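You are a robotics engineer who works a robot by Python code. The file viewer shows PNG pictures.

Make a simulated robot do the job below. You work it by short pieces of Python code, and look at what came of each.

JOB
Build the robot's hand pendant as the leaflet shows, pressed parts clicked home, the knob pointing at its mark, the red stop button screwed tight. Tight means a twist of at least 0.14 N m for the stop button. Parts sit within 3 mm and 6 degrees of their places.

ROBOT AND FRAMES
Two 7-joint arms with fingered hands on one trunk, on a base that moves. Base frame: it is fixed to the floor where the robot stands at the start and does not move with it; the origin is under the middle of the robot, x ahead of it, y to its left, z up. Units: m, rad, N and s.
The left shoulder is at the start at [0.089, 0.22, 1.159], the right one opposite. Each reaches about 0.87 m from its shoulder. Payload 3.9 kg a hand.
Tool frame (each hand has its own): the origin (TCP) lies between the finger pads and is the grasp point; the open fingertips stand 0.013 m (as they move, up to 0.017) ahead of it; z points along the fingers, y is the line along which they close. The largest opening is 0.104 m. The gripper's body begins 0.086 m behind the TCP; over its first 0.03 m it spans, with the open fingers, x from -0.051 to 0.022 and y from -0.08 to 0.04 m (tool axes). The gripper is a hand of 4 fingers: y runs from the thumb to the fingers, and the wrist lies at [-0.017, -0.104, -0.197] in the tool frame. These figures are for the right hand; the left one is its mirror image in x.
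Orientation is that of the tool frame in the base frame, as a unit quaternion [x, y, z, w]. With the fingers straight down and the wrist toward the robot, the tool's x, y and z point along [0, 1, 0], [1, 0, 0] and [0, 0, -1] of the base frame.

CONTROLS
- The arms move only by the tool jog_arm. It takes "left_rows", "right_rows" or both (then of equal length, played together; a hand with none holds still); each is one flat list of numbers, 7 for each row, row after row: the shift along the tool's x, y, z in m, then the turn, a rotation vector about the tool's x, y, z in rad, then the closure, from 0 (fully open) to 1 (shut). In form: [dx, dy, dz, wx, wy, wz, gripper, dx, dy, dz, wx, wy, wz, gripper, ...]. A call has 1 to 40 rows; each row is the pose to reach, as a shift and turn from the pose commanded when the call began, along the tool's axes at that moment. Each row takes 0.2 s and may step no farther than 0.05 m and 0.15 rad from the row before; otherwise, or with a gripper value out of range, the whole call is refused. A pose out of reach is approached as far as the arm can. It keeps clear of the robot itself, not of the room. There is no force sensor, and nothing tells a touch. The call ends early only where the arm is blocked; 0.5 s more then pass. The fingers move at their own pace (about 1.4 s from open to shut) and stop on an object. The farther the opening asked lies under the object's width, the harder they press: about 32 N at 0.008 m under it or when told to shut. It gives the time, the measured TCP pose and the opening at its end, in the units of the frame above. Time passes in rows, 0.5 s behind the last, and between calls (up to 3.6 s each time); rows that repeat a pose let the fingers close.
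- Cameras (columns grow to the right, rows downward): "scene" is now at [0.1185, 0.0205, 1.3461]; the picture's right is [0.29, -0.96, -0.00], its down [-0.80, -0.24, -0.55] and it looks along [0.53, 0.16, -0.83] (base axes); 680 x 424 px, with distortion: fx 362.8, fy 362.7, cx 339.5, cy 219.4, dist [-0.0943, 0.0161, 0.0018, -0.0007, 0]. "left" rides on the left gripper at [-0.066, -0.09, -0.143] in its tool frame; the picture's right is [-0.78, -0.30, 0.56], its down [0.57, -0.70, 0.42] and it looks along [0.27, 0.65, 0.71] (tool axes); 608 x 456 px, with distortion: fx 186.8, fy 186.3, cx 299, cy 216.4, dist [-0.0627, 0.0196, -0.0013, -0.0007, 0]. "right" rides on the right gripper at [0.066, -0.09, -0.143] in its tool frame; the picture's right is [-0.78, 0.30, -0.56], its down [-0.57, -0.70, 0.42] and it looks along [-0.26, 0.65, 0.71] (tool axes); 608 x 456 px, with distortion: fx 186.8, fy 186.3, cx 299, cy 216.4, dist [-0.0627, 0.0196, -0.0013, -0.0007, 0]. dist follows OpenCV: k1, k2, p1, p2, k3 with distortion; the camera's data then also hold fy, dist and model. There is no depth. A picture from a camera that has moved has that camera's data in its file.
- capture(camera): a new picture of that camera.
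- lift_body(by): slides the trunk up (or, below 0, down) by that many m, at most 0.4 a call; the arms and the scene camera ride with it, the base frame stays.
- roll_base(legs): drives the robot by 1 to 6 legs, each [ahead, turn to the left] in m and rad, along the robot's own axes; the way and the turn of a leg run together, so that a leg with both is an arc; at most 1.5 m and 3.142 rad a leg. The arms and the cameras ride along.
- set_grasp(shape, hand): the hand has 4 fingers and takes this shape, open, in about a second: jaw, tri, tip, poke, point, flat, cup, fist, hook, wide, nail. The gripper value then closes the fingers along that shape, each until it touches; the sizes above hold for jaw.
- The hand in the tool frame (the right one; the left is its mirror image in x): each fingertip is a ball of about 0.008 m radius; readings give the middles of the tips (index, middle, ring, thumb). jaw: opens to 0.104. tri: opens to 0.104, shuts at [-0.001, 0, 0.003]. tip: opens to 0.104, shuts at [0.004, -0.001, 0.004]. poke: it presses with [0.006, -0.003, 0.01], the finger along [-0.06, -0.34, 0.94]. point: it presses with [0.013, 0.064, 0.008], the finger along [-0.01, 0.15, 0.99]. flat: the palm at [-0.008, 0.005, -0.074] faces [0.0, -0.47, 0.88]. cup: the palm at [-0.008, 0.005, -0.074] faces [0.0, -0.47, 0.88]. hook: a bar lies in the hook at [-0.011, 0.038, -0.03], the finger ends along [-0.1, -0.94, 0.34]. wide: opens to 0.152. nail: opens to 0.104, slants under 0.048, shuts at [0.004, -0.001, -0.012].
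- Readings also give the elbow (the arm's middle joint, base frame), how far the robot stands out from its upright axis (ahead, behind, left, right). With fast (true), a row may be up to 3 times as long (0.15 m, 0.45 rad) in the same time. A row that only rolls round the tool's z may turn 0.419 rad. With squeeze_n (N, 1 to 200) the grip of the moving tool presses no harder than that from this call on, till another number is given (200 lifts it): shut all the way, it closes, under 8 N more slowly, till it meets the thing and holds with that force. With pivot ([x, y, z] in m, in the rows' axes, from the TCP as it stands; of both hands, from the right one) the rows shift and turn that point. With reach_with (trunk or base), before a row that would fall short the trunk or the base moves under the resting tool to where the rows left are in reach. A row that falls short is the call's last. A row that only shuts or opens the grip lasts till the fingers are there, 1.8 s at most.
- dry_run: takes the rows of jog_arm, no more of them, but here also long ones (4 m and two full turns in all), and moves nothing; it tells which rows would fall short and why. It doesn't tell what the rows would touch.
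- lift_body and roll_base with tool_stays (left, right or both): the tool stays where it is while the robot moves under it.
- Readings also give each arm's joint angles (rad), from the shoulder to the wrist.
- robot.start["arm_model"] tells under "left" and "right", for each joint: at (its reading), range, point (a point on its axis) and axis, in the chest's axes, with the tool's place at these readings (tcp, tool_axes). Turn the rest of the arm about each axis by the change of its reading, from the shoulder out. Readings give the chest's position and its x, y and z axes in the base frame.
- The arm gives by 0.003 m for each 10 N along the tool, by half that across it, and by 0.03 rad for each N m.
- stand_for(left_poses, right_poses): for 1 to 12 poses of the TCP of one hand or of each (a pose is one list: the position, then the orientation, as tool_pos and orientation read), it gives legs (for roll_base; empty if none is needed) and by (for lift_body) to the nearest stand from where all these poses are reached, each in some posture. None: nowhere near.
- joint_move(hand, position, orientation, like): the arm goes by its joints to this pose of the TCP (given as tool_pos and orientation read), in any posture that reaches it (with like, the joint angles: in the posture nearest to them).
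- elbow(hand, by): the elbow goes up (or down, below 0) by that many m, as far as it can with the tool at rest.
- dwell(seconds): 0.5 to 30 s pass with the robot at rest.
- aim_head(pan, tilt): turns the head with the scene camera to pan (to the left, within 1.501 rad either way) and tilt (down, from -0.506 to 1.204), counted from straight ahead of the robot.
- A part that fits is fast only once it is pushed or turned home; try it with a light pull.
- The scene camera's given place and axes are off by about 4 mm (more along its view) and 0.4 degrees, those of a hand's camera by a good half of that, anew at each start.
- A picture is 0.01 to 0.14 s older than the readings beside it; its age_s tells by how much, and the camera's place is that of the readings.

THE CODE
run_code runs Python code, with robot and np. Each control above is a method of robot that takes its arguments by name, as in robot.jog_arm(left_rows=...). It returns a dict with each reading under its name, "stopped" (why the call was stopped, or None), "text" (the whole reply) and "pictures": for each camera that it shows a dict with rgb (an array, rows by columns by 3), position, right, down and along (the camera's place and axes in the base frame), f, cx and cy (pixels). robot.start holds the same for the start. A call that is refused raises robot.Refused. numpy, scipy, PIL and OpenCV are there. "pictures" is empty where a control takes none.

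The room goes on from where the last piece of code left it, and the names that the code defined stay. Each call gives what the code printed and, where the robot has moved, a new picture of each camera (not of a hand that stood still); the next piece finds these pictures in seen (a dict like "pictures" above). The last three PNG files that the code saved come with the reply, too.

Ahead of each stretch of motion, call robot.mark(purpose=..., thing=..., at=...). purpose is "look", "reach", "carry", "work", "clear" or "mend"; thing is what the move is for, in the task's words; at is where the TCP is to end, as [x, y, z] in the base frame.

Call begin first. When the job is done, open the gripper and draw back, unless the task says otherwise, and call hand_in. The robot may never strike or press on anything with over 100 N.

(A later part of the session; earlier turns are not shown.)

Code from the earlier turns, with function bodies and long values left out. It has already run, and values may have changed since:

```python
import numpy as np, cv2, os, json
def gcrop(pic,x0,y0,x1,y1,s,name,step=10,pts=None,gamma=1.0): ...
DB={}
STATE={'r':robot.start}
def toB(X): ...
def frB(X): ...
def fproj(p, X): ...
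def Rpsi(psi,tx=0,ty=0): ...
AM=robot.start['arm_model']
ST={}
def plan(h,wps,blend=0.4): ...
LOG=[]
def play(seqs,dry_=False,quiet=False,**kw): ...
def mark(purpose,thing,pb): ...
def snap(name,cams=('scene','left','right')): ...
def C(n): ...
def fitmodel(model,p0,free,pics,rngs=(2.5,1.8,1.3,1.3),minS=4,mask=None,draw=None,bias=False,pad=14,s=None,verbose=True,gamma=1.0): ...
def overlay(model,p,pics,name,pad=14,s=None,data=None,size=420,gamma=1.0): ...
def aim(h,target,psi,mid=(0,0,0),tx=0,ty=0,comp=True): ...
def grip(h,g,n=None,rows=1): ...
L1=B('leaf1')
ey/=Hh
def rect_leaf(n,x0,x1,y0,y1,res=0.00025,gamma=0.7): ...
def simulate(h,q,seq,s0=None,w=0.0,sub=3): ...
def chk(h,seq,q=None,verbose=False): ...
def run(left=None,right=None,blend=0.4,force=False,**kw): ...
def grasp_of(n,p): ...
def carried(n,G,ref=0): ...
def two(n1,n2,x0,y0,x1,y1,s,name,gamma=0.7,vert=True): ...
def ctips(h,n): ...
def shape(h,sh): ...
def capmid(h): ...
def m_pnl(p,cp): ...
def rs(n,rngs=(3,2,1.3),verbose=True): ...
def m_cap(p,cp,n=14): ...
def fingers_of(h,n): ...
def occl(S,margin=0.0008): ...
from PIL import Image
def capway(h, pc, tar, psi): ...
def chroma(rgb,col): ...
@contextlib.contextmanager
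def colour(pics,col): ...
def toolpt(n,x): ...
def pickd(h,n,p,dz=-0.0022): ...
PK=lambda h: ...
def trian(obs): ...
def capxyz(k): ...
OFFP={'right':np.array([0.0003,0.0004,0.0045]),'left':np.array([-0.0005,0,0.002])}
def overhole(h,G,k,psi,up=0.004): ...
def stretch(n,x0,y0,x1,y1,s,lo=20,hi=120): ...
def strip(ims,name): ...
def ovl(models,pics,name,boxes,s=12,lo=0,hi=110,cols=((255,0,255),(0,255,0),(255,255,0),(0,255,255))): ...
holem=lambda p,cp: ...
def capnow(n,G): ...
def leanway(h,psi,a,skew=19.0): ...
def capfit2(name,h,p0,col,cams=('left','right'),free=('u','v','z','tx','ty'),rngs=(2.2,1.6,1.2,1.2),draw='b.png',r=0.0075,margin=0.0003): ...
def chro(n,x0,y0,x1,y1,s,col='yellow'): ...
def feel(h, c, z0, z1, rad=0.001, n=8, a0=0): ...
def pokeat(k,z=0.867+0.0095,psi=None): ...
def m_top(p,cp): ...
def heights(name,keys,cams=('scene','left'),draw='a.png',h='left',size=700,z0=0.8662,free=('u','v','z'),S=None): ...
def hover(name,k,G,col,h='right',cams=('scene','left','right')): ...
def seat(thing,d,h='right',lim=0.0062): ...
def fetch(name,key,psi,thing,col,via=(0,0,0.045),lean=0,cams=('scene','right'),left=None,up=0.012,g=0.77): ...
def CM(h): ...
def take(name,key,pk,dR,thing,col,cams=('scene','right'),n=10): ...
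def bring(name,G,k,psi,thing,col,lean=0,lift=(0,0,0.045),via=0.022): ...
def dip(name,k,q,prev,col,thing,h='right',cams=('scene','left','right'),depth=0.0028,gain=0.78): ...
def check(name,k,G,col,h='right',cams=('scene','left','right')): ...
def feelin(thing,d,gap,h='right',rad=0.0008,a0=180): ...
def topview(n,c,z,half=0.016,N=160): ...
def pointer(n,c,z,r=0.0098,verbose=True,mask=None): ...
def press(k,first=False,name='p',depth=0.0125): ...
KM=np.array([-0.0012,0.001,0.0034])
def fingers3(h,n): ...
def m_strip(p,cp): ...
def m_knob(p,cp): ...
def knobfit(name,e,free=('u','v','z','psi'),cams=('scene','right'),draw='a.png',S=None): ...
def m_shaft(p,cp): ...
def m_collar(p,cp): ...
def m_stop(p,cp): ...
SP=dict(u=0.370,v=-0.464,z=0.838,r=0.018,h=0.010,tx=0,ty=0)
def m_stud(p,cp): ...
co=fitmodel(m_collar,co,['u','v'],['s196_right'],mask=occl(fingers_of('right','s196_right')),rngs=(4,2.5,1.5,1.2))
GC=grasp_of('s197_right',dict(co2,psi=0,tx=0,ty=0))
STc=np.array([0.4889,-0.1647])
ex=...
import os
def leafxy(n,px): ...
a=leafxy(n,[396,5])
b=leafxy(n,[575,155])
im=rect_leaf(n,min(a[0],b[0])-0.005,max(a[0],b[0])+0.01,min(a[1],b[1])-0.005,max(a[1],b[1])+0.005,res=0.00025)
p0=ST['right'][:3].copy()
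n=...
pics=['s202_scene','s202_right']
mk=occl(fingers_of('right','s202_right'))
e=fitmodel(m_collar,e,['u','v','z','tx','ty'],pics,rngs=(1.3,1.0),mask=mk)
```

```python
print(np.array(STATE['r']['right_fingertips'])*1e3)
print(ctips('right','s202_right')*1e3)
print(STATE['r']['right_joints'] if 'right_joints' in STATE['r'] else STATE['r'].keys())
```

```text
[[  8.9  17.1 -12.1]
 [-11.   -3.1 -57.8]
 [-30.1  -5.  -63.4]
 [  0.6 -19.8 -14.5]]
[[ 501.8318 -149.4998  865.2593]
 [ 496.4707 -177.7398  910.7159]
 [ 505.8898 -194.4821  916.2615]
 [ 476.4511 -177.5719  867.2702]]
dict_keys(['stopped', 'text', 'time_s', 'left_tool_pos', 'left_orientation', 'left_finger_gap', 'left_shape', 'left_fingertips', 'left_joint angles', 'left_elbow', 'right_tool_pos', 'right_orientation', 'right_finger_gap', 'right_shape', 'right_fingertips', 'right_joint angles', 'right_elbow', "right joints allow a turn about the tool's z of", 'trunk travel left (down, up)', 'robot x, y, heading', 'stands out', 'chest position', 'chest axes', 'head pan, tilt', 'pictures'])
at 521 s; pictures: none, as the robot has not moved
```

```python
p0=ST['right'][:3].copy()
mark('clear','yellow collar',p0+[0,0,0.05])
tgt=aim('right',[SP['u'],SP['v'],0.8335+0.035],20,KM)
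w1=[dict(d=[0,0,0.007],g=0.66,t=0.5),dict(d=[0,0,0.008],t=0.3),dict(d=[0,0,0.03],v=0.1)]
w2=[dict(p=[0.46,-0.25,0.915],psi=31,g=0.3),dict(p=[tgt[0]+0.01,tgt[1]+0.03,0.895],psi=22,g=0.0),dict(p=tgt,psi=20,v=0.15)]
sq=plan('right',w1+w2,0.3);print(np.round(sq,4));print(chk('right',sq,verbose=True));print(play({'right':sq},dry_=True))
```

```text
[[ 0.4949 -0.168   0.8441 35.      0.      0.      0.955 ]
 [ 0.4949 -0.168   0.8466 35.      0.      0.      0.8344]
 [ 0.4949 -0.168   0.8495 35.      0.      0.      0.7109]
 [ 0.4949 -0.168   0.8538 35.      0.      0.      0.6604]
 [ 0.4949 -0.168   0.8633 35.      0.      0.      0.66  ]
 [ 0.494  -0.1701  0.8807 34.8948  0.      0.      0.6505]
 [ 0.4853 -0.1906  0.8954 33.8956  0.      0.      0.5606]
 [ 0.4706 -0.225   0.9068 32.2181  0.      0.      0.4098]
 [ 0.4555 -0.2601  0.9126 30.5045  0.      0.      0.2916]
 [ 0.4397 -0.2958  0.91   28.7547  0.      0.      0.2252]
 [ 0.4238 -0.3316  0.9061 26.9993  0.      0.      0.1666]
 [ 0.408  -0.3674  0.9022 25.244   0.      0.      0.1081]
 [ 0.3921 -0.4032  0.8983 23.4886  0.      0.      0.0496]
 [ 0.3787 -0.4349  0.8902 21.8226  0.      0.      0.0077]
 [ 0.3711 -0.4563  0.8752 20.484   0.      0.      0.    ]
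 [ 0.3686 -0.4635  0.8689 20.      0.      0.      0.    ]]
right {'wall': 0.621, 'fence': 0.09, 'elbow_bench': 0.114, 'j6': -1.079, 'lim': 0.343} end q [ 0.18  1.38 -0.5   2.06  1.33 -0.73 -0.13] elbow [-0.07 -0.51  1.15]
{'wall': 0.621, 'fence': 0.09, 'elbow_bench': 0.114, 'j6': -1.079, 'lim': 0.343}
every row is in reach
right fingertips at the last pose, as now bent (base frame): [[0.519, -0.28, 0.883], [0.518, -0.308, 0.928], [0.529, -0.324, 0.935], [0.498, -0.311, 0.885]]
at 521 s; pictures: scene
```

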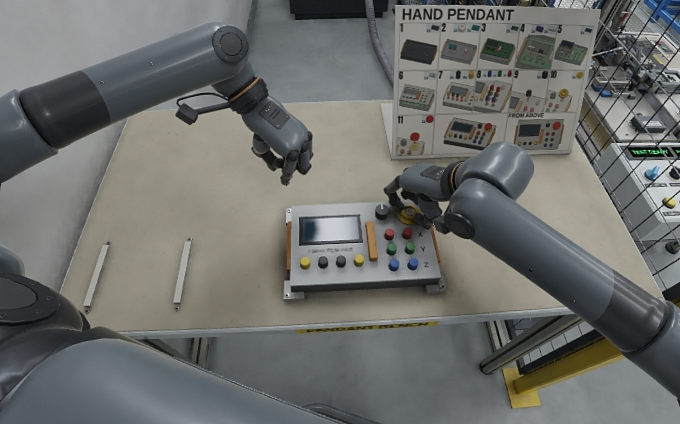

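```python
s=ST['right'].copy();rows=[]
for dz,g in ((0.0035,0.80),(0.0065,0.72),(0.010,0.68),(0.016,0.66),(0.028,0.66),(0.040,0.66),(0.045,0.66)):
    x=s.copy();x[2]+=dz;x[6]=g;rows.append(x)
mark('clear','yellow collar',rows[-1][:3])
r=play({'right':np.array(rows)})
snap('s203',('scene','right'))
mark('reach','red stop button',tgt)
w2=[dict(p=[0.46,-0.25,0.912],psi=31,g=0.35),dict(p=[tgt[0]+0.01,tgt[1]+0.03,0.895],psi=22,g=0.0),dict(p=tgt,psi=20,v=0.15)]
r=run(right=w2)
shape('right','tri')
snap('s204',('scene','right','left'))
for n in ('s203_scene','s203_right','s204_scene'): rs(n)
two('s203_scene','s204_scene',370,185,445,245,9,'b.png',vert=False)
```

```text
right t 522.8 tcp [ 0.4935 -0.1688  0.8909] psi 35.1 off mm [-1.4 -0.9  2.8] deg [ 0.25 -0.05  0.14] gap 0.0353 stopped None
right t 525.5 tcp [ 0.3681 -0.4644  0.8709] psi 20.3 off mm [-0.5 -0.9  2. ] deg [ 0.4  -0.41  0.29] gap 0.0964 stopped None
tri [[11.4, 58.5, 3.3], [-10.6, 53.6, 5.2], [-30.2, -6.9, -53.8], [0.0, -60.1, 1.1]]
resect s203_scene [-0.5 -0.3 -0.  -0.8 -1.2 -0.7] n 130 med 0.19
resect s203_right [-1.1 -1.8 -1.   3.2  1.1  0.8] n 120 med 0.10
resect s204_scene [-0.4 -0.3  0.  -0.8 -1.  -0.6] n 133 med 0.10
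at 526 s; pictures: scene, right, t.png, b.png
```

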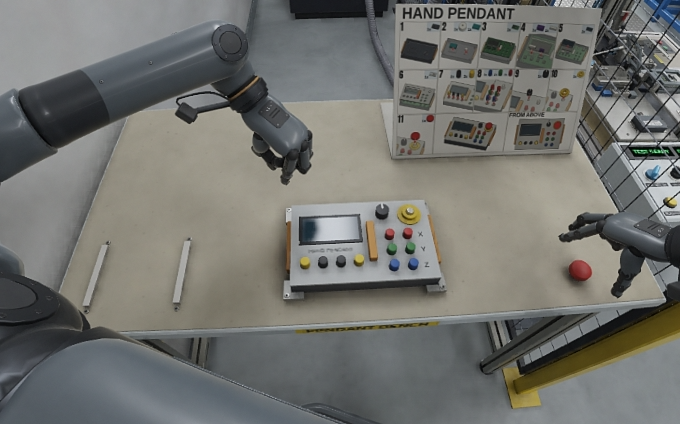

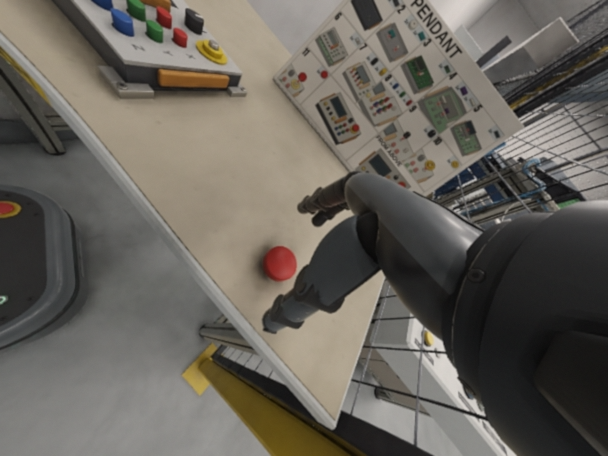

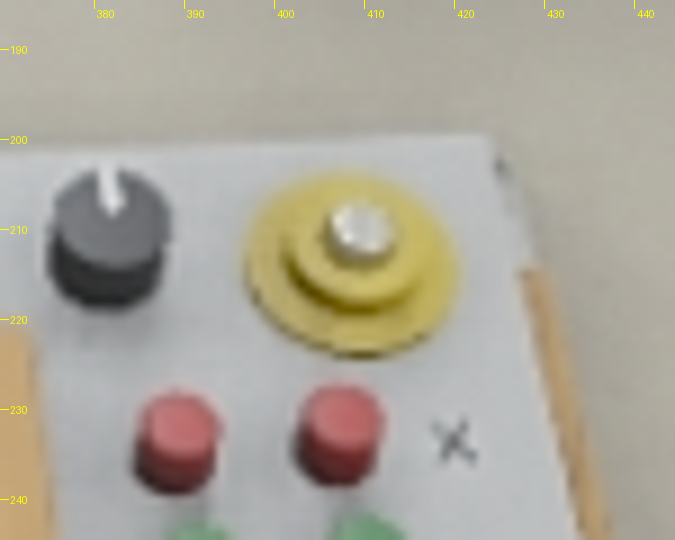

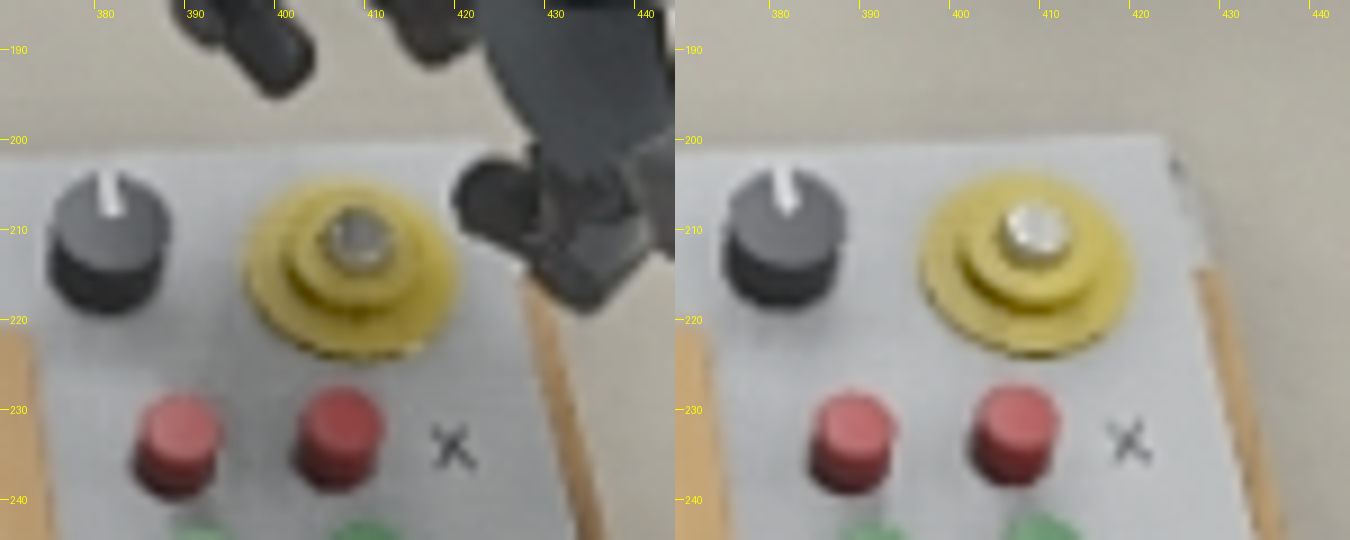

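```python
pics=['s204_scene','s204_right']
e=fitmodel(m_stop,dict(SP,u=0.369,v=-0.4635,z=0.8385,r=0.01835),['u','v'],pics[1:],draw=None)
e=fitmodel(m_stop,dict(SP,u=0.369,v=-0.4635,z=0.8385,r=0.01835),['u','v','z','r'],pics,draw='a.png',pad=14)
gcrop(DB['s204_right'],160,10,260,100,11,'b.png')
pics=['s203_scene','s203_right','s204_scene'];mk=occl(fingers_of('right','s203_right'))
cfit=fitmodel(m_collar,dict(co,u=STc[0],v=STc[1],z=0.8632),['u','v','z'],pics,rngs=(1.8,1.3,1.0),draw='c.png',pad=20)
cfit2=fitmodel(m_collar,cfit,['u','v','z','r','R','h'],pics,rngs=(1.3,1.0))
```

```text
@contextlib.contextmanager
{'u': 368.1, 'v': -464.8, 'z': 838.5, 'r': 18.4, 'h': 10.0, 'tx': 0.0, 'ty': 0.0} med 0.10 n [66]
{'u': 370.1, 'v': -465.4, 'z': 835.5, 'r': 18.7, 'h': 10.0, 'tx': 0.0, 'ty': 0.0} med 0.20 n [70, 66]
{'u': 489.0, 'v': -164.5, 'z': 863.1, 'r': 13.8, 'ri': 6.8, 'R': 21.7, 'h': 6.7, 'H': 10.0, 'tx': 0.0, 'ty': 0.0} med 0.22 n [77, 73, 89]
{'u': 488.6, 'v': -164.4, 'z': 863.3, 'r': 13.4, 'ri': 6.8, 'R': 21.8, 'h': 6.8, 'H': 10.0, 'tx': 0.0, 'ty': 0.0} med 0.19 n [77, 74, 90]
at 526 s; pictures: a.png, b.png, c.png
```

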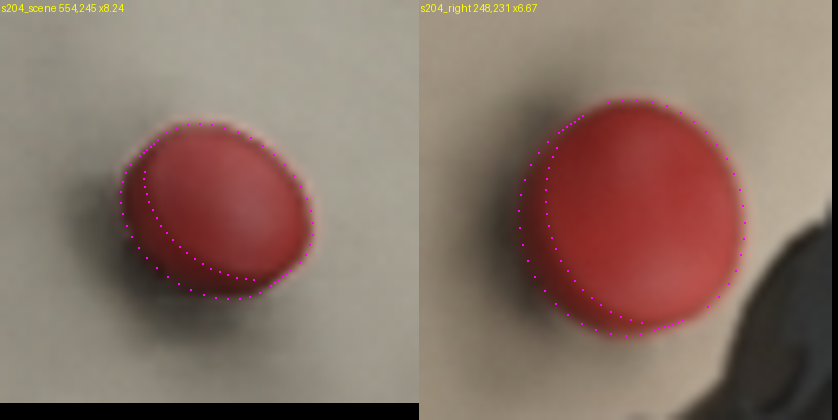

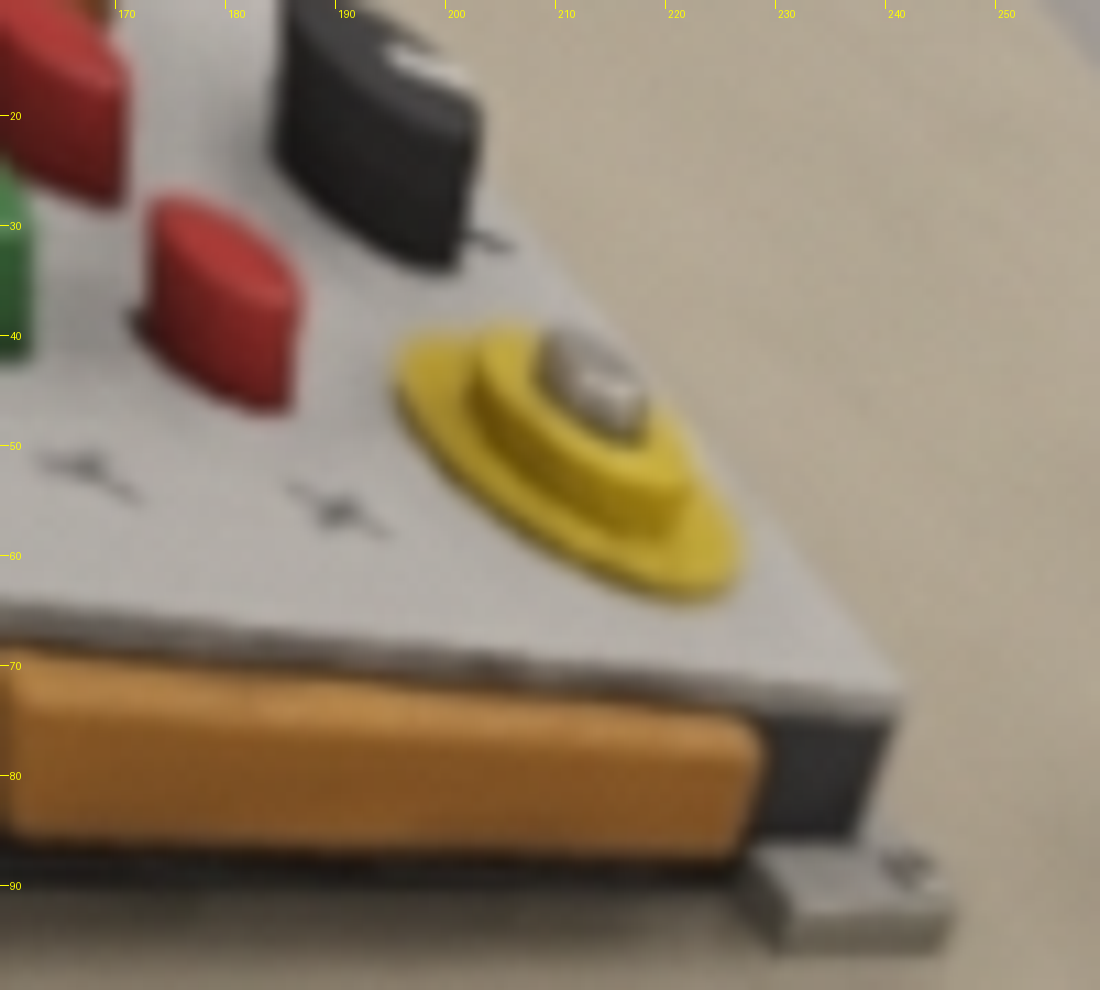

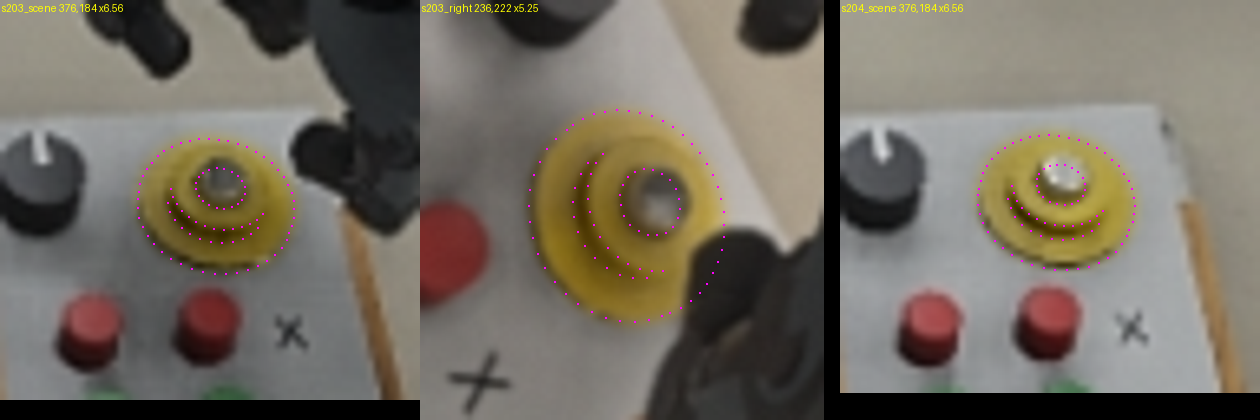

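```python
c0=np.array([0.3688,-0.4645,0.833]);L=[]
for n in DB:
    try: cam=C(n)
    except Exception: continue
    cp=toB(cam['position']);d=cp-c0;dist=np.linalg.norm(d)
    if np.dot(frB(c0)-np.array(cam['position']),np.array(cam['along']))<0.35*dist: continue
    uv=fproj(cam,frB(c0[None]))[0];H_,W_=cam['rgb'].shape[:2]
    if not(12<uv[0]<W_-12 and 12<uv[1]<H_-12): continue
    px=cam['rgb'][int(uv[1]),int(uv[0])].astype(int)
    if px[0]<px[1]*1.6: continue
    el=np.degrees(np.arcsin(d[2]/dist));res=np.linalg.norm(fproj(cam,frB((c0+[0,0,0.01])[None]))[0]-uv)
    L.append((round(res,2),n,round(el),round(dist,3),uv.round()))
L.sort(reverse=True,key=lambda x:x[0]);print(L[:25])
L2=sorted(L,key=lambda x:x[2]);print(L2[:15])
```

```text
[(np.float64(11.13), 's140_right', 21, np.float64(0.492), array([482., 435.])), (np.float64(11.1), 's141_right', 21, np.float64(0.492), array([482., 435.])), (np.float64(10.42), 's142_right', 22, np.float64(0.495), array([475., 433.])), (np.float64(9.94), 's51_left', 29, np.float64(0.372), array([435.,  28.])), (np.float64(9.66), 's50_left', 30, np.float64(0.373), array([436.,  31.])), (np.float64(8.7), 's49_left', 31, np.float64(0.379), array([431.,  40.])), (np.float64(8.69), 's125_right', 20, np.float64(0.558), array([484., 409.])), (np.float64(8.5), 's128_right', 20, np.float64(0.557), array([480., 409.])), (np.float64(7.94), 's111_left', 19, np.float64(0.47), array([398.,  13.])), (np.float64(7.83), 's196_right', 61, np.float64(0.146), array([177., 202.])), (np.float64(7.82), 's195_right', 61, np.float64(0.147), array([177., 202.])), (np.float64(7.81), 's48_left', 31, np.float64(0.383), array([421.,  46.])), (np.float64(7.57), 's146_right', 36, np.float64(0.257), array([376., 321.])), (np.float64(7.57), 's149_right', 36, np.float64(0.257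), array([376., 321.])), (np.float64(7.52), 's145_right', 36, np.float64(0.258), array([376., 320.])), (np.float64(7.3), 's110_left', 21, np.float64(0.475), array([400.,  24.])), (np.float64(7.17), 's109_left', 21, np.float64(0.476), array([398.,  26.])), (np.float64(6.98), 's143_right', 38, np.float64(0.263), array([367., 319.])), (np.float64(6.86), 's116_right', 39, np.float64(0.242), array([356., 283.])), (np.float64(6.82), 's193_right', 62, np.float64(0.159), array([181., 215.])), (np.float64(6.73), 's197_right', 63, np.float64(0.157), array([175., 211.])), (np.float64(6.53), 's66_right', 32, np.float64(0.297), array([383., 286.])), (np.float64(6.45), 's3_left', 31, np.float64(0.439), array([434.,  64.])), (np.float64(6.44), 's2_left', 31, np.float64(0.439), array([434.,  65.])), (np.float64(6.14), 's6_left', 26, np.float64(0.441), array([386.,  59.]))]
[(np.float64(5.12), 's43_left', 11, np.float64(0.729), array([438.,  26.])), (np.float64(5.07), 's42_left', 11, np.float64(0.73), array([437.,  27.])), (np.float64(4.82), 's44_left', 12, np.float64(0.734), array([438.,  35.])), (np.float64(5.47), 's139_right', 14, np.float64(0.608), array([402., 417.])), (np.float64(5.43), 's135_right', 14, np.float64(0.611), array([400., 418.])), (np.float64(5.43), 's137_right', 14, np.float64(0.609), array([401., 417.])), (np.float64(5.42), 's136_right', 14, np.float64(0.61), array([401., 417.])), (np.float64(5.41), 's138_right', 14, np.float64(0.609), array([399., 417.])), (np.float64(5.38), 's134_right', 14, np.float64(0.608), array([398., 418.])), (np.float64(4.63), 's41_left', 14, np.float64(0.736), array([439.,  42.])), (np.float64(4.84), 's10_left', 15, np.float64(0.458), array([270., 113.])), (np.float64(4.84), 's11_left', 15, np.float64(0.458), array([270., 113.])), (np.float64(2.87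), 's32_left', 15, np.float64(0.863), array([258.,  97.])), (np.float64(2.86), 's31_left', 15, np.float64(0.863), array([257.,  97.])), (np.float64(2.85), 's27_left', 15, np.float64(0.864), array([258.,  98.]))]
at 526 s; pictures: none, as the robot has not moved
```

```python
pics=['s146_right','s66_right','s116_right','s10_left','s196_right','s204_right']
with colour(pics,'red'):
    for n in pics:
        fitmodel(m_stop,dict(SP,u=0.3688,v=-0.4645,z=0.8375,r=0.01835,h=0.009),['u','v','r','h'],[n],rngs=(3,2,1.3))
    e=fitmodel(m_stop,dict(SP,u=0.3688,v=-0.4645,z=0.8375,r=0.01835,h=0.009),['u','v','z','r','h'],pics,rngs=(3,2,1.3))
overlay(m_stop,e,pics,'a.png',pad=12,size=440,gamma=0.7)
```

```text
{'u': 368.8, 'v': -463.0, 'z': 837.5, 'r': 18.7, 'h': 9.3, 'tx': 0.0, 'ty': 0.0} med 0.22 n [69]
{'u': 368.6, 'v': -463.6, 'z': 837.5, 'r': 18.1, 'h': 9.2, 'tx': 0.0, 'ty': 0.0} med 0.20 n [60]
{'u': 369.6, 'v': -462.8, 'z': 837.5, 'r': 19.4, 'h': 8.8, 'tx': 0.0, 'ty': 0.0} med 0.11 n [37]
{'u': 370.5, 'v': -464.3, 'z': 837.5, 'r': 17.8, 'h': 9.8, 'tx': 0.0, 'ty': 0.0} med 0.21 n [60]
{'u': 369.0, 'v': -464.8, 'z': 837.5, 'r': 18.8, 'h': 9.2, 'tx': 0.0, 'ty': 0.0} med 0.15 n [68]
{'u': 368.3, 'v': -465.0, 'z': 837.5, 'r': 18.6, 'h': 8.5, 'tx': 0.0, 'ty': 0.0} med 0.10 n [65]
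{'u': 369.5, 'v': -464.6, 'z': 836.5, 'r': 18.9, 'h': 9.0, 'tx': 0.0, 'ty': 0.0} med 0.33 n [66, 59, 40, 57, 68, 66]
at 526 s; pictures: a.png
```

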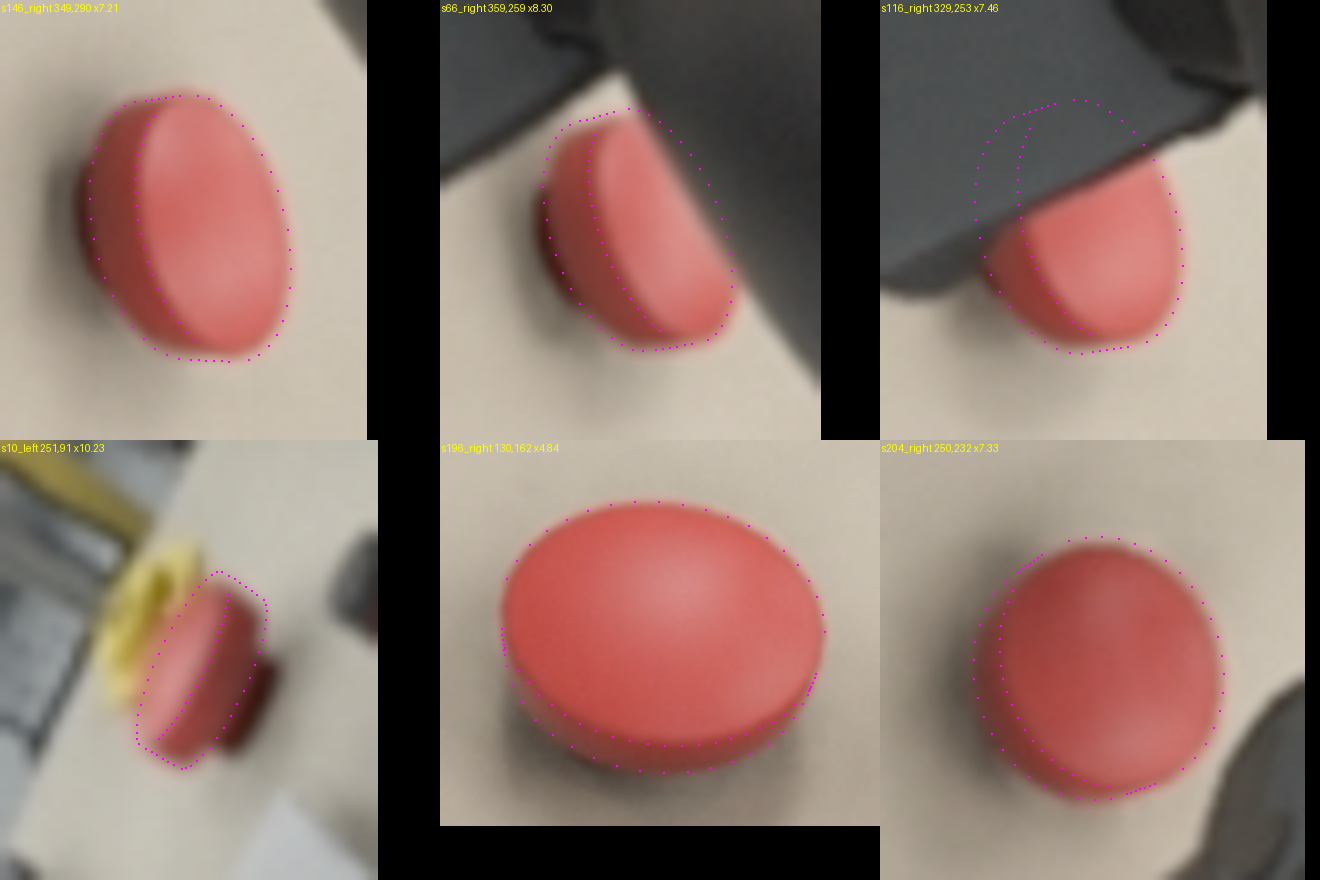

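```python
for h,s,r in LOG:
    if h=='right' and r.get('right_shape')=='tri':
        print(round(r['time_s'],1),round(s[6],2),round(r['right_finger_gap']*1e3,1),np.round(np.array(r['right_fingertips'])[[0,1,3]]*1e3,1).tolist())
print(toolpt('s204_right',KM))
```

```text
5.8 0.3 76.6 [[11.4, 47.1, 3.6], [-11.7, 44.9, 4.4], [-0.2, -45.7, 3.4]]
8.3 0.3 73.7 [[11.1, 43.6, 3.6], [-10.7, 44.3, 3.4], [-1.0, -45.6, 2.8]]
53.1 0.3 73.7 [[11.1, 43.6, 3.6], [-10.7, 44.3, 3.4], [-1.0, -45.6, 2.8]]
56.6 0.33 70.7 [[10.7, 41.7, 4.3], [-10.9, 42.7, 4.5], [0.1, -43.5, 2.7]]
62.4 0.33 70.7 [[10.7, 41.7, 4.3], [-10.9, 42.7, 4.5], [0.1, -43.5, 2.7]]
63.7 1.0 49.9 [[10.5, 32.4, 3.9], [-10.8, 32.3, 3.8], [0.5, -35.1, 2.5]]
69.9 1.0 48.0 [[10.4, 30.9, 4.1], [-11.0, 31.4, 3.5], [0.5, -35.1, 2.5]]
71.5 1.0 48.4 [[9.9, 30.4, 4.4], [-11.4, 30.2, 4.1], [0.3, -35.7, 3.7]]
73.0 0.36 68.1 [[11.0, 41.5, 3.9], [-10.8, 42.1, 3.9], [0.2, -43.3, 3.2]]
74.3 0.36 67.2 [[11.0, 41.5, 3.9], [-10.7, 40.0, 3.9], [-0.5, -42.1, 2.6]]
200.5 0.32 70.4 [[11.2, 42.2, 3.9], [-10.6, 43.4, 4.1], [-0.4, -44.0, 3.2]]
203.0 0.32 70.3 [[11.2, 42.2, 3.9], [-10.6, 43.4, 4.1], [-0.4, -44.0, 3.2]]
212.1 0.32 70.5 [[11.2, 42.2, 3.9], [-11.1, 43.1, 3.7], [-0.4, -44.0, 3.2]]
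236.8 0.34 70.6 [[11.3, 41.7, 3.6], [-10.9, 42.4, 4.1], [0.1, -42.6, 3.6]]
239.1 1.0 52.3 [[9.9, 31.3, 3.9], [-10.9, 32.2, 3.5], [-0.4, -38.4, 2.6]]
240.4 1.0 52.6 [[9.9, 31.3, 3.9], [-10.9, 32.2, 3.5], [-0.4, -38.4, 2.6]]
244.9 1.0 52.6 [[9.9, 31.3, 3.9], [-10.9, 32.2, 3.5], [-0.4, -38.4, 2.6]]
245.8 1.0 52.6 [[9.9, 31.3, 3.9], [-10.9, 32.2, 3.5], [-0.4, -38.4, 2.6]]
246.9 1.0 52.6 [[9.9, 31.3, 3.9], [-11.0, 31.8, 2.9], [-0.4, -38.4, 2.6]]
248.3 0.38 64.0 [[10.0, 39.2, 3.8], [-11.8, 38.2, 2.8], [0.7, -42.3, 3.0]]
251.9 0.38 63.5 [[10.0, 39.2, 3.8], [-10.5, 40.4, 4.0], [0.0, -41.1, 2.4]]
269.5 0.62 40.6 [[8.6, 28.4, 3.6], [-11.6, 27.8, 3.0], [0.0, -28.4, 3.5]]
479.3 0.66 34.7 [[8.6, 23.8, 4.0], [-10.8, 23.8, 3.2], [0.3, -24.1, 2.1]]
480.4 0.66 34.7 [[9.0, 25.5, 4.3], [-11.0, 24.5, 3.8], [0.5, -26.1, 3.1]]
482.1 1.0 17.4 [[8.5, 15.1, 3.2], [-10.6, 15.0, 4.2], [-0.3, -16.5, 2.2]]
485.8 1.0 17.3 [[8.5, 15.1, 3.2], [-11.7, 14.6, 2.7], [-0.3, -16.5, 2.2]]
486.9 1.0 17.3 [[8.5, 15.1, 3.2], [-11.7, 14.6, 2.7], [-0.3, -16.5, 2.2]]
487.8 1.0 14.5 [[8.5, 13.3, 4.3], [-10.4, 14.6, 3.3], [1.0, -16.7, 1.0]]
488.6 1.0 14.4 [[8.5, 13.3, 4.3], [-10.4, 14.6, 3.3], [1.0, -17.1, 2.8]]
489.7 1.0 13.7 [[8.5, 13.3, 4.3], [-10.4, 14.6, 3.3], [-0.3, -17.0, 2.0]]
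491.1 1.0 15.3 [[8.5, 13.3, 4.3], [-10.6, 15.2, 4.1], [0.3, -18.7, 2.7]]
492.2 1.0 15.6 [[8.5, 13.3, 4.3], [-10.6, 15.2, 4.1], [-0.3, -17.7, 2.5]]
493.8 1.0 14.4 [[8.5, 13.3, 4.3], [-10.8, 14.1, 3.2], [-0.2, -17.3, 1.3]]
494.8 1.0 14.0 [[8.5, 13.3, 4.3], [-11.6, 13.9, 3.6], [-0.2, -17.3, 1.3]]
496.2 0.66 36.4 [[9.8, 26.2, 4.1], [-10.7, 26.3, 4.3], [-1.1, -26.3, 3.2]]
499.8 0.66 36.9 [[9.8, 26.2, 4.1], [-10.7, 26.3, 4.3], [-1.1, -26.3, 3.2]]
501.0 0.69 31.5 [[8.7, 23.5, 4.3], [-10.3, 24.2, 4.4], [0.4, -24.6, 2.6]]
502.1 1.0 19.9 [[8.0, 16.0, 2.8], [-11.1, 16.9, 4.4], [-0.4, -17.2, 2.1]]
503.2 1.0 11.5 [[7.8, 12.0, 3.7], [-11.8, 13.3, 2.4], [-0.3, -10.7, 2.4]]
504.2 0.69 30.7 [[8.1, 23.7, 4.6], [-10.9, 24.7, 3.5], [-0.8, -25.4, 3.2]]
505.2 0.69 31.0 [[8.1, 23.7, 4.6], [-10.9, 24.7, 3.5], [1.1, -25.2, 2.6]]
506.5 0.69 31.2 [[8.1, 23.7, 4.6], [-10.9, 24.7, 3.5], [0.0, -24.9, 2.0]]
[ 0.3697 -0.465   0.8675]
at 526 s; pictures: none, as the robot has not moved
```

```python
d=np.array([0.3684,-0.4650,0.8328])-toolpt('s204_right',KM);print(d)
p1=ST['right'][:3]+d
mark('reach','red stop button',p1)
r=run(right=[dict(p=p1+[0,0,0.012],g=0.52,t=0.7),dict(p=p1,v=0.04)],blend=0.3)
snap('s205',('scene','right'))
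S_=fingers3('right','s205_right');mk=occl(S_)
with colour(['s205_right'],'red'):
    e=fitmodel(m_stop,dict(SP,u=0.3684,v=-0.465,z=0.8372,r=0.0186,h=0.009),['u','v'],['s205_right'],rngs=(3,2,1.3),mask=mk)
    e2=fitmodel(m_stop,e,['u','v','z'],['s205_right'],rngs=(2,1.3),mask=mk)
overlay(m_stop,e,['s205_right','s205_scene'],'a.png',pad=30,size=600,gamma=0.7)
print(toolpt('s205_right',KM));print(ctips('right','s205_right'))
```

```text
[-0.0013  0.     -0.0347]
right t 528.4 tcp [ 0.3686 -0.4635  0.8353] psi 20.3 off mm [ 1.3 -0.   1.1] deg [ 0.32 -0.49  0.29] gap 0.049 stopped None
{'u': 369.9, 'v': -465.4, 'z': 837.2, 'r': 18.6, 'h': 9.0, 'tx': 0.0, 'ty': 0.0} med 0.21 n [50]
{'u': 368.7, 'v': -465.2, 'z': 839.1, 'r': 18.6, 'h': 9.0, 'tx': 0.0, 'ty': 0.0} med 0.20 n [50]
[ 0.37   -0.4649  0.8329]
[[ 0.3956 -0.4434  0.8324]
 [ 0.4025 -0.4637  0.8323]
 [ 0.3721 -0.4951  0.89  ]
 [ 0.3377 -0.476   0.8327]]
at 528 s; pictures: scene, right, a.png
```

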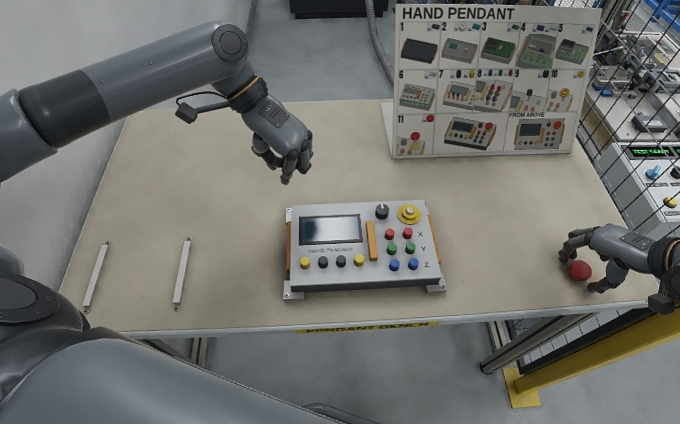

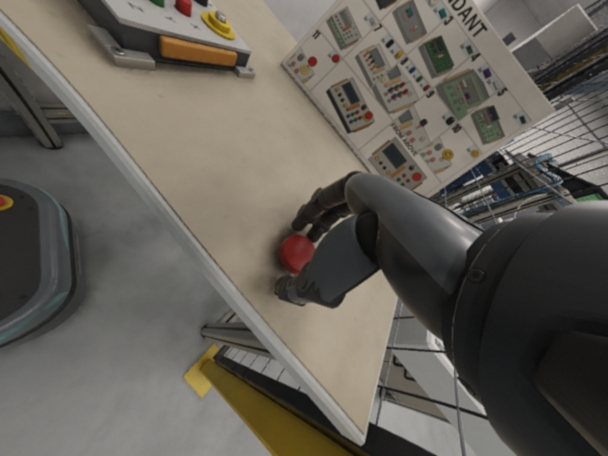

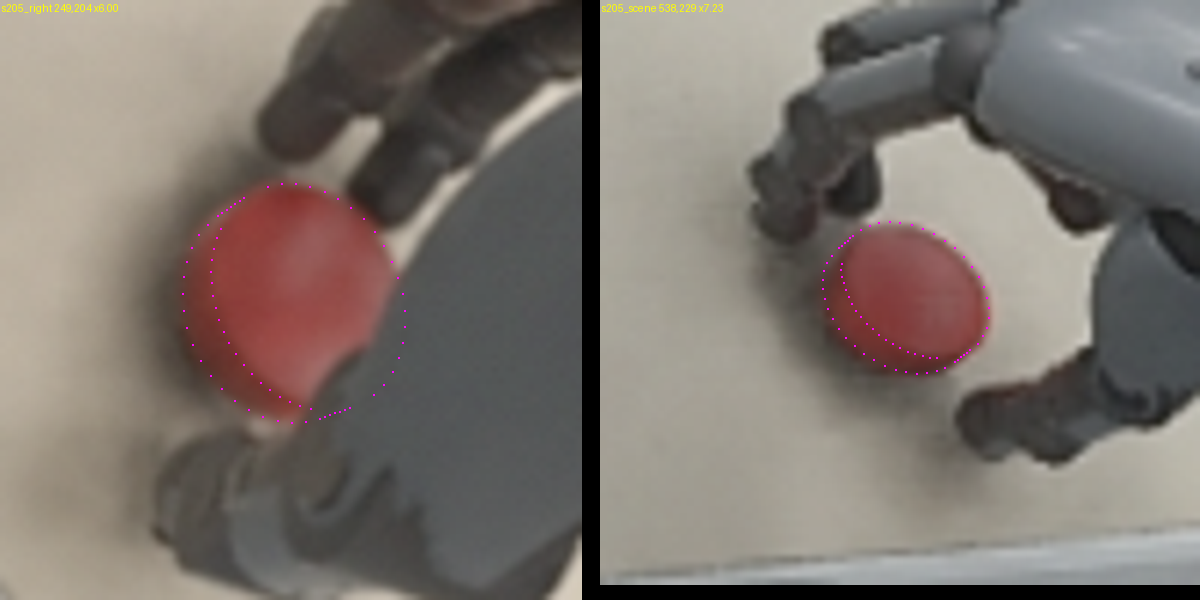

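```python
r=grip('right',1.0,10)
snap('s206',('scene','right'))
S_=fingers3('right','s206_right');mk=occl(S_)
with colour(['s206_right','s206_scene'],'red'):
    e=fitmodel(m_stop,dict(SP,u=0.3695,v=-0.465,z=0.8375,r=0.0186,h=0.009),['u','v'],['s206_right'],rngs=(3,2,1.3),mask=mk)
    e2=fitmodel(m_stop,e,['u','v','z'],['s206_right'],rngs=(2,1.3),mask=mk)
    e3=fitmodel(m_stop,e,['u','v','z','tx','ty'],['s206_right','s206_scene'],rngs=(2,1.3),mask=mk)
overlay(m_stop,e,['s206_right','s206_scene'],'a.png',pad=30,size=600,gamma=0.7)
print(toolpt('s206_right',KM));print(ctips('right','s206_right'))
```

```text
right t 529.7 tcp [ 0.3684 -0.4636  0.8353] psi 20.3 off mm [ 1.1 -0.1  1.1] deg [ 0.32 -0.49  0.29] gap 0.0315 stopped None
[[  8.5  21.8   4.6]
 [-11.9  22.1   3.8]
 [-30.5  -6.6 -55.7]
 [  0.5 -24.5   3. ]]
{'u': 368.1, 'v': -465.7, 'z': 837.5, 'r': 18.6, 'h': 9.0, 'tx': 0.0, 'ty': 0.0} med 0.19 n [34]
{'u': 366.1, 'v': -465.6, 'z': 840.2, 'r': 18.6, 'h': 9.0, 'tx': 0.0, 'ty': 0.0} med 0.12 n [35]
{'u': 367.6, 'v': -465.7, 'z': 838.0, 'r': 18.6, 'h': 9.0, 'tx': -0.87, 'ty': -1.33} med 0.15 n [34, 39]
[ 0.3698 -0.465   0.8329]
[[ 0.3859 -0.4486  0.8319]
 [ 0.3933 -0.4677  0.8327]
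 [ 0.3724 -0.4953  0.8919]
 [ 0.3453 -0.4722  0.8331]]
at 530 s; pictures: scene, right, a.png
```

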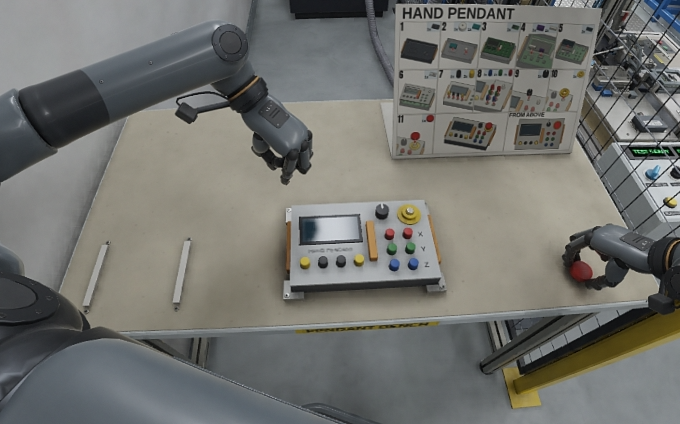

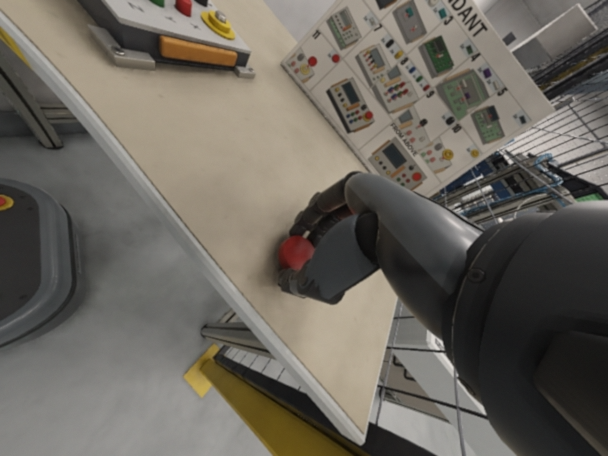

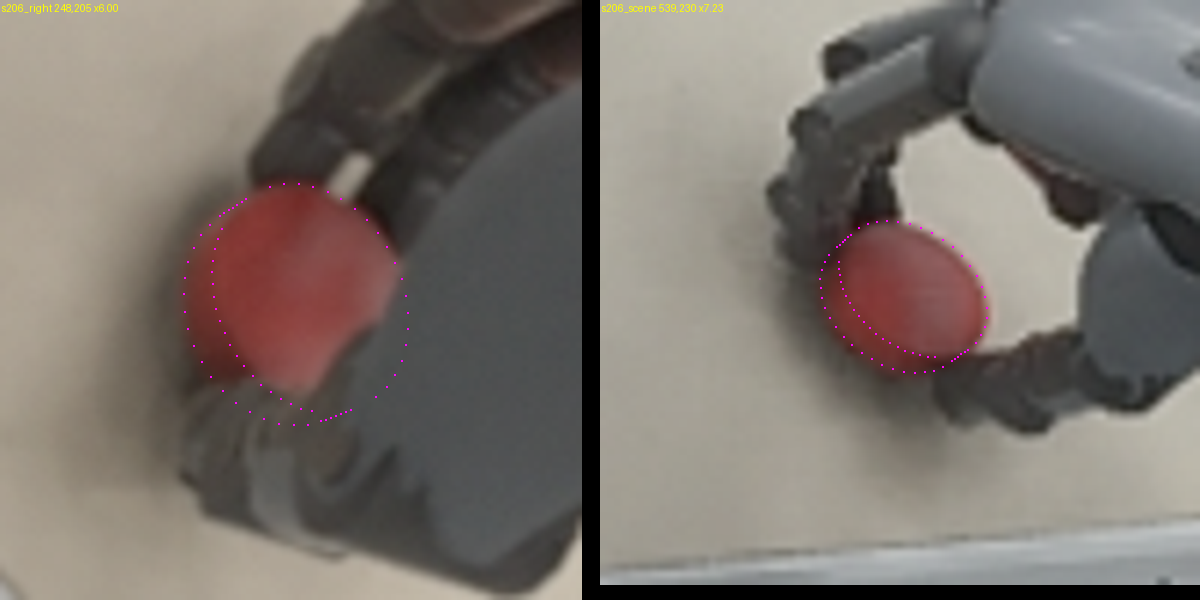

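```python
SB=dict(SP,u=0.3679,v=-0.4657,z=0.8378,r=0.0185,h=0.009,psi=0)
GS=grasp_of('s206_right',SB);print(GS)
BM=np.array([GS[1][0],GS[1][1],GS[1][2]])   # top centre of the button in the tool frame
print(AM['right']['range']);print(STATE['r']['right_joint angles'],STATE['r']["right joints allow a turn about the tool's z of"])
def tcp_for(top,psi,mid=None):
    mid=BM if mid is None else mid
    return np.array(top,float)-toB(Rpsi(psi)@mid)-OFFP['right']
top=np.r_[STc,0.890]
for ps in (150,170,190):
    p=tcp_for(top,ps)
    w=[dict(d=[0,0,0.03],v=0.1),dict(p=[0.42,-0.33,0.92],psi=20+(ps-20)*0.5),dict(p=p+[0,0,0.02],psi=ps),dict(p=p,v=0.05)]
    sq=plan('right',w);print(ps,len(sq),chk('right',sq,verbose=False),play({'right':sq},dry_=True)[:120])
    q=np.array(STATE['r']['right_joint angles']);o=simulate('right',q,sq);q1=o[-1][0]
    ss=np.array([np.r_[tcp_for(top,a),a,0,0,1] for a in np.arange(ps,-61,-10)])
    o=simulate('right',q1,ss,s0=ss[0]);lo,hi=np.array(AM['right']['range']).T
    for s,(qq,e,el,wr) in zip(ss,o):
        if s[3]%20==10:print('  ',s[3],np.round(qq,2),'lim %.2f'%np.minimum(qq-lo,hi-qq).min(),'err %.4f'%np.max(e),np.round(el,2))
```

```text
(array([[-0.3471,  0.9378,  0.0011],
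       [ 0.9378,  0.3471,  0.0093],
       [ 0.0083,  0.0043, -1.    ]]), array([-0.0012, -0.001 , -0.0015]))
[[-1.15192, 2.96706], [-0.40143, 2.56563], [-2.56563, 2.56563], [0.03491, 2.51327], [-2.86234, 2.86234], [-2.00713, 2.00713], [-3.00197, 3.00197]]
[0.168, 1.326, -0.548, 2.007, 1.295, -0.691, -0.175] [2.094, -3.142]
150 23 {'wall': 0.594, 'fence': 0.09, 'elbow_bench': 0.122, 'j6': -1.879, 'lim': 0.128} every row is in reach
right fingertips at the last pose, as now bent (base frame): [[0.491, 0.017, 0.885], [0.494, 0.037
   150.0 [ 1.18  0.26 -1.01  1.1   1.72 -1.87 -1.92] lim 0.14 err 0.0000 [ 0.26 -0.33  1.12]
   130.0 [ 1.1   0.37 -0.95  1.25  1.73 -1.71 -1.61] lim 0.30 err 0.0000 [ 0.24 -0.36  1.1 ]
   110.0 [ 1.    0.47 -0.91  1.43  1.69 -1.52 -1.29] lim 0.49 err 0.0000 [ 0.21 -0.39  1.09]
   90.0 [ 0.9   0.56 -0.89  1.62  1.57 -1.33 -0.94] lim 0.68 err 0.0000 [ 0.18 -0.41  1.07]
   70.0 [ 0.82  0.64 -0.9   1.79  1.36 -1.16 -0.54] lim 0.73 err 0.0000 [ 0.16 -0.43  1.06]
   50.0 [ 0.73  0.67 -0.92  1.91  1.05 -1.08 -0.09] lim 0.60 err 0.0000 [ 0.13 -0.44  1.05]
   30.0 [ 0.65  0.63 -0.94  1.98  0.7  -1.13  0.35] lim 0.53 err 0.0000 [ 0.12 -0.43  1.03]
   10.0 [ 0.59  0.54 -0.96  2.    0.4  -1.29  0.72] lim 0.52 err 0.0000 [ 0.12 -0.4   1.01]
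   -10.0 [ 0.57  0.43 -0.99  1.95  0.18 -1.49  1.03] lim 0.52 err 0.0000 [ 0.12 -0.37  0.99]
   -30.0 [ 0.58  0.3  -1.    1.86  0.02 -1.7   1.3 ] lim 0.31 err 0.0000 [ 0.14 -0.34  0.98]
   -50.0 [ 0.59  0.16 -0.98  1.73 -0.07 -1.9   1.54] lim 0.11 err 0.0000 [ 0.15 -0.3   0.98]
170 25 {'wall': 0.604, 'fence': 0.09, 'elbow_bench': 0.123, 'j6': -2.007, 'lim': 0.001} every row is in reach
right fingertips at the last pose, as now bent (base frame): [[0.495, 0.009, 0.885], [0.491, 0.029
   170.0 [ 1.24  0.18 -1.08  1.02  1.66 -1.99 -2.23] lim 0.02 err 0.0000 [ 0.27 -0.3   1.13]
   150.0 [ 1.18  0.26 -1.    1.1   1.71 -1.87 -1.92] lim 0.13 err 0.0000 [ 0.26 -0.33  1.12]
   130.0 [ 1.09  0.36 -0.94  1.25  1.72 -1.72 -1.61] lim 0.29 err 0.0000 [ 0.24 -0.36  1.1 ]
   110.0 [ 0.99  0.46 -0.9   1.43  1.67 -1.53 -1.29] lim 0.48 err 0.0000 [ 0.21 -0.39  1.09]
   90.0 [ 0.89  0.55 -0.88  1.62  1.56 -1.34 -0.94] lim 0.67 err 0.0000 [ 0.18 -0.41  1.07]
   70.0 [ 0.8   0.63 -0.89  1.78  1.35 -1.17 -0.55] lim 0.73 err 0.0000 [ 0.16 -0.43  1.06]
   50.0 [ 0.72  0.65 -0.91  1.91  1.04 -1.1  -0.1 ] lim 0.60 err 0.0000 [ 0.13 -0.43  1.04]
   30.0 [ 0.64  0.61 -0.92  1.98  0.69 -1.15  0.33] lim 0.53 err 0.0000 [ 0.12 -0.42  1.02]
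   10.0 [ 0.58  0.53 -0.95  1.99  0.39 -1.29  0.7 ] lim 0.52 err 0.0000 [ 0.12 -0.4   1.  ]
   -10.0 [ 0.56  0.42 -0.97  1.95  0.16 -1.49  1.01] lim 0.52 err 0.0000 [ 0.12 -0.37  0.99]
   -30.0 [ 0.56  0.29 -0.99  1.86  0.01 -1.7   1.28] lim 0.31 err 0.0000 [ 0.14 -0.34  0.98]
   -50.0 [ 0.58  0.15 -0.97  1.72 -0.09 -1.89  1.52] lim 0.11 err 0.0000 [ 0.15 -0.3   0.97]
190 28 {'wall': 0.582, 'fence': 0.09, 'elbow_bench': 0.123, 'j6': -2.007, 'lim': 0.0} every row is in reach
right fingertips at the last pose, as now bent (base frame): [[0.501, 0.003, 0.885], [0.491, 0.02,
   190.0 [ 1.35  0.16 -1.29  1.02  1.71 -1.99 -2.53] lim 0.01 err 0.0000 [ 0.28 -0.29  1.15]
   170.0 [ 1.31  0.21 -1.21  1.01  1.79 -1.92 -2.24] lim 0.09 err 0.0000 [ 0.28 -0.31  1.15]
   150.0 [ 1.26  0.3  -1.14  1.1   1.85 -1.79 -1.94] lim 0.22 err 0.0000 [ 0.26 -0.34  1.14]
   130.0 [ 1.19  0.42 -1.1   1.25  1.87 -1.61 -1.63] lim 0.39 err 0.0000 [ 0.25 -0.37  1.13]
   110.0 [ 1.12  0.54 -1.08  1.43  1.84 -1.4  -1.31] lim 0.60 err 0.0000 [ 0.22 -0.4   1.12]
   90.0 [ 1.05  0.66 -1.08  1.62  1.74 -1.18 -0.96] lim 0.83 err 0.0000 [ 0.19 -0.43  1.12]
   70.0 [ 1.    0.76 -1.12  1.8   1.52 -0.97 -0.52] lim 0.72 err 0.0000 [ 0.17 -0.45  1.12]
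   50.0 [ 0.94  0.81 -1.17  1.93  1.16 -0.88  0.02] lim 0.58 err 0.0000 [ 0.15 -0.46  1.11]
   30.0 [ 0.85  0.78 -1.16  2.    0.77 -0.97  0.52] lim 0.51 err 0.0000 [ 0.14 -0.46  1.09]
   10.0 [ 0.79  0.7  -1.15  2.02  0.49 -1.17  0.92] lim 0.49 err 0.0000 [ 0.14 -0.44  1.06]
   -10.0 [ 0.76  0.59 -1.16  1.99  0.32 -1.42  1.23] lim 0.52 err 0.0000 [ 0.15 -0.42  1.04]
   -30.0 [ 0.76  0.45 -1.16  1.91  0.22 -1.67  1.5 ] lim 0.34 err 0.0000 [ 0.16 -0.38  1.02]
   -50.0 [ 0.76  0.31 -1.13  1.79  0.18 -1.9   1.75] lim 0.11 err 0.0000 [ 0.18 -0.35  1.01]
at 530 s; pictures: scene
```

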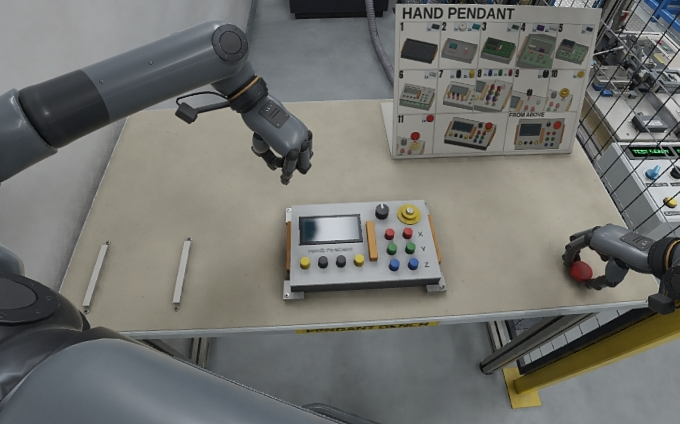

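```python
PS0=135
p=tcp_for(np.r_[STc,0.8935],PS0)
mark('carry','red stop button',p)
w=[dict(d=[0.002,0.003,0.03],v=0.1,psi=24),dict(p=[0.41,-0.36,0.905],psi=62),dict(p=[p[0]-0.012,p[1]-0.03,0.915],psi=118),dict(p=p+[0,0,0.014],psi=PS0),dict(p=p,v=0.04)]
r=run(right=w)
print(np.array(r['right_fingertips'])*1e3, r['right_joint angles'])
snap('s207')
```

```text
right t 534.0 tcp [ 0.4882 -0.1654  0.8918] psi 135.2 off mm [ 0.2 -0.1  3.3] deg [ 0.34 -0.51  0.19] gap 0.0303 stopped None
[[  8.5  21.8   4.6]
 [-11.9  22.1   3.8]
 [-30.2  -6.2 -64. ]
 [  0.5 -24.5   3. ]] [1.115, 0.344, -0.956, 1.227, 1.73, -1.756, -1.688]
at 534 s; pictures: scene, right
```

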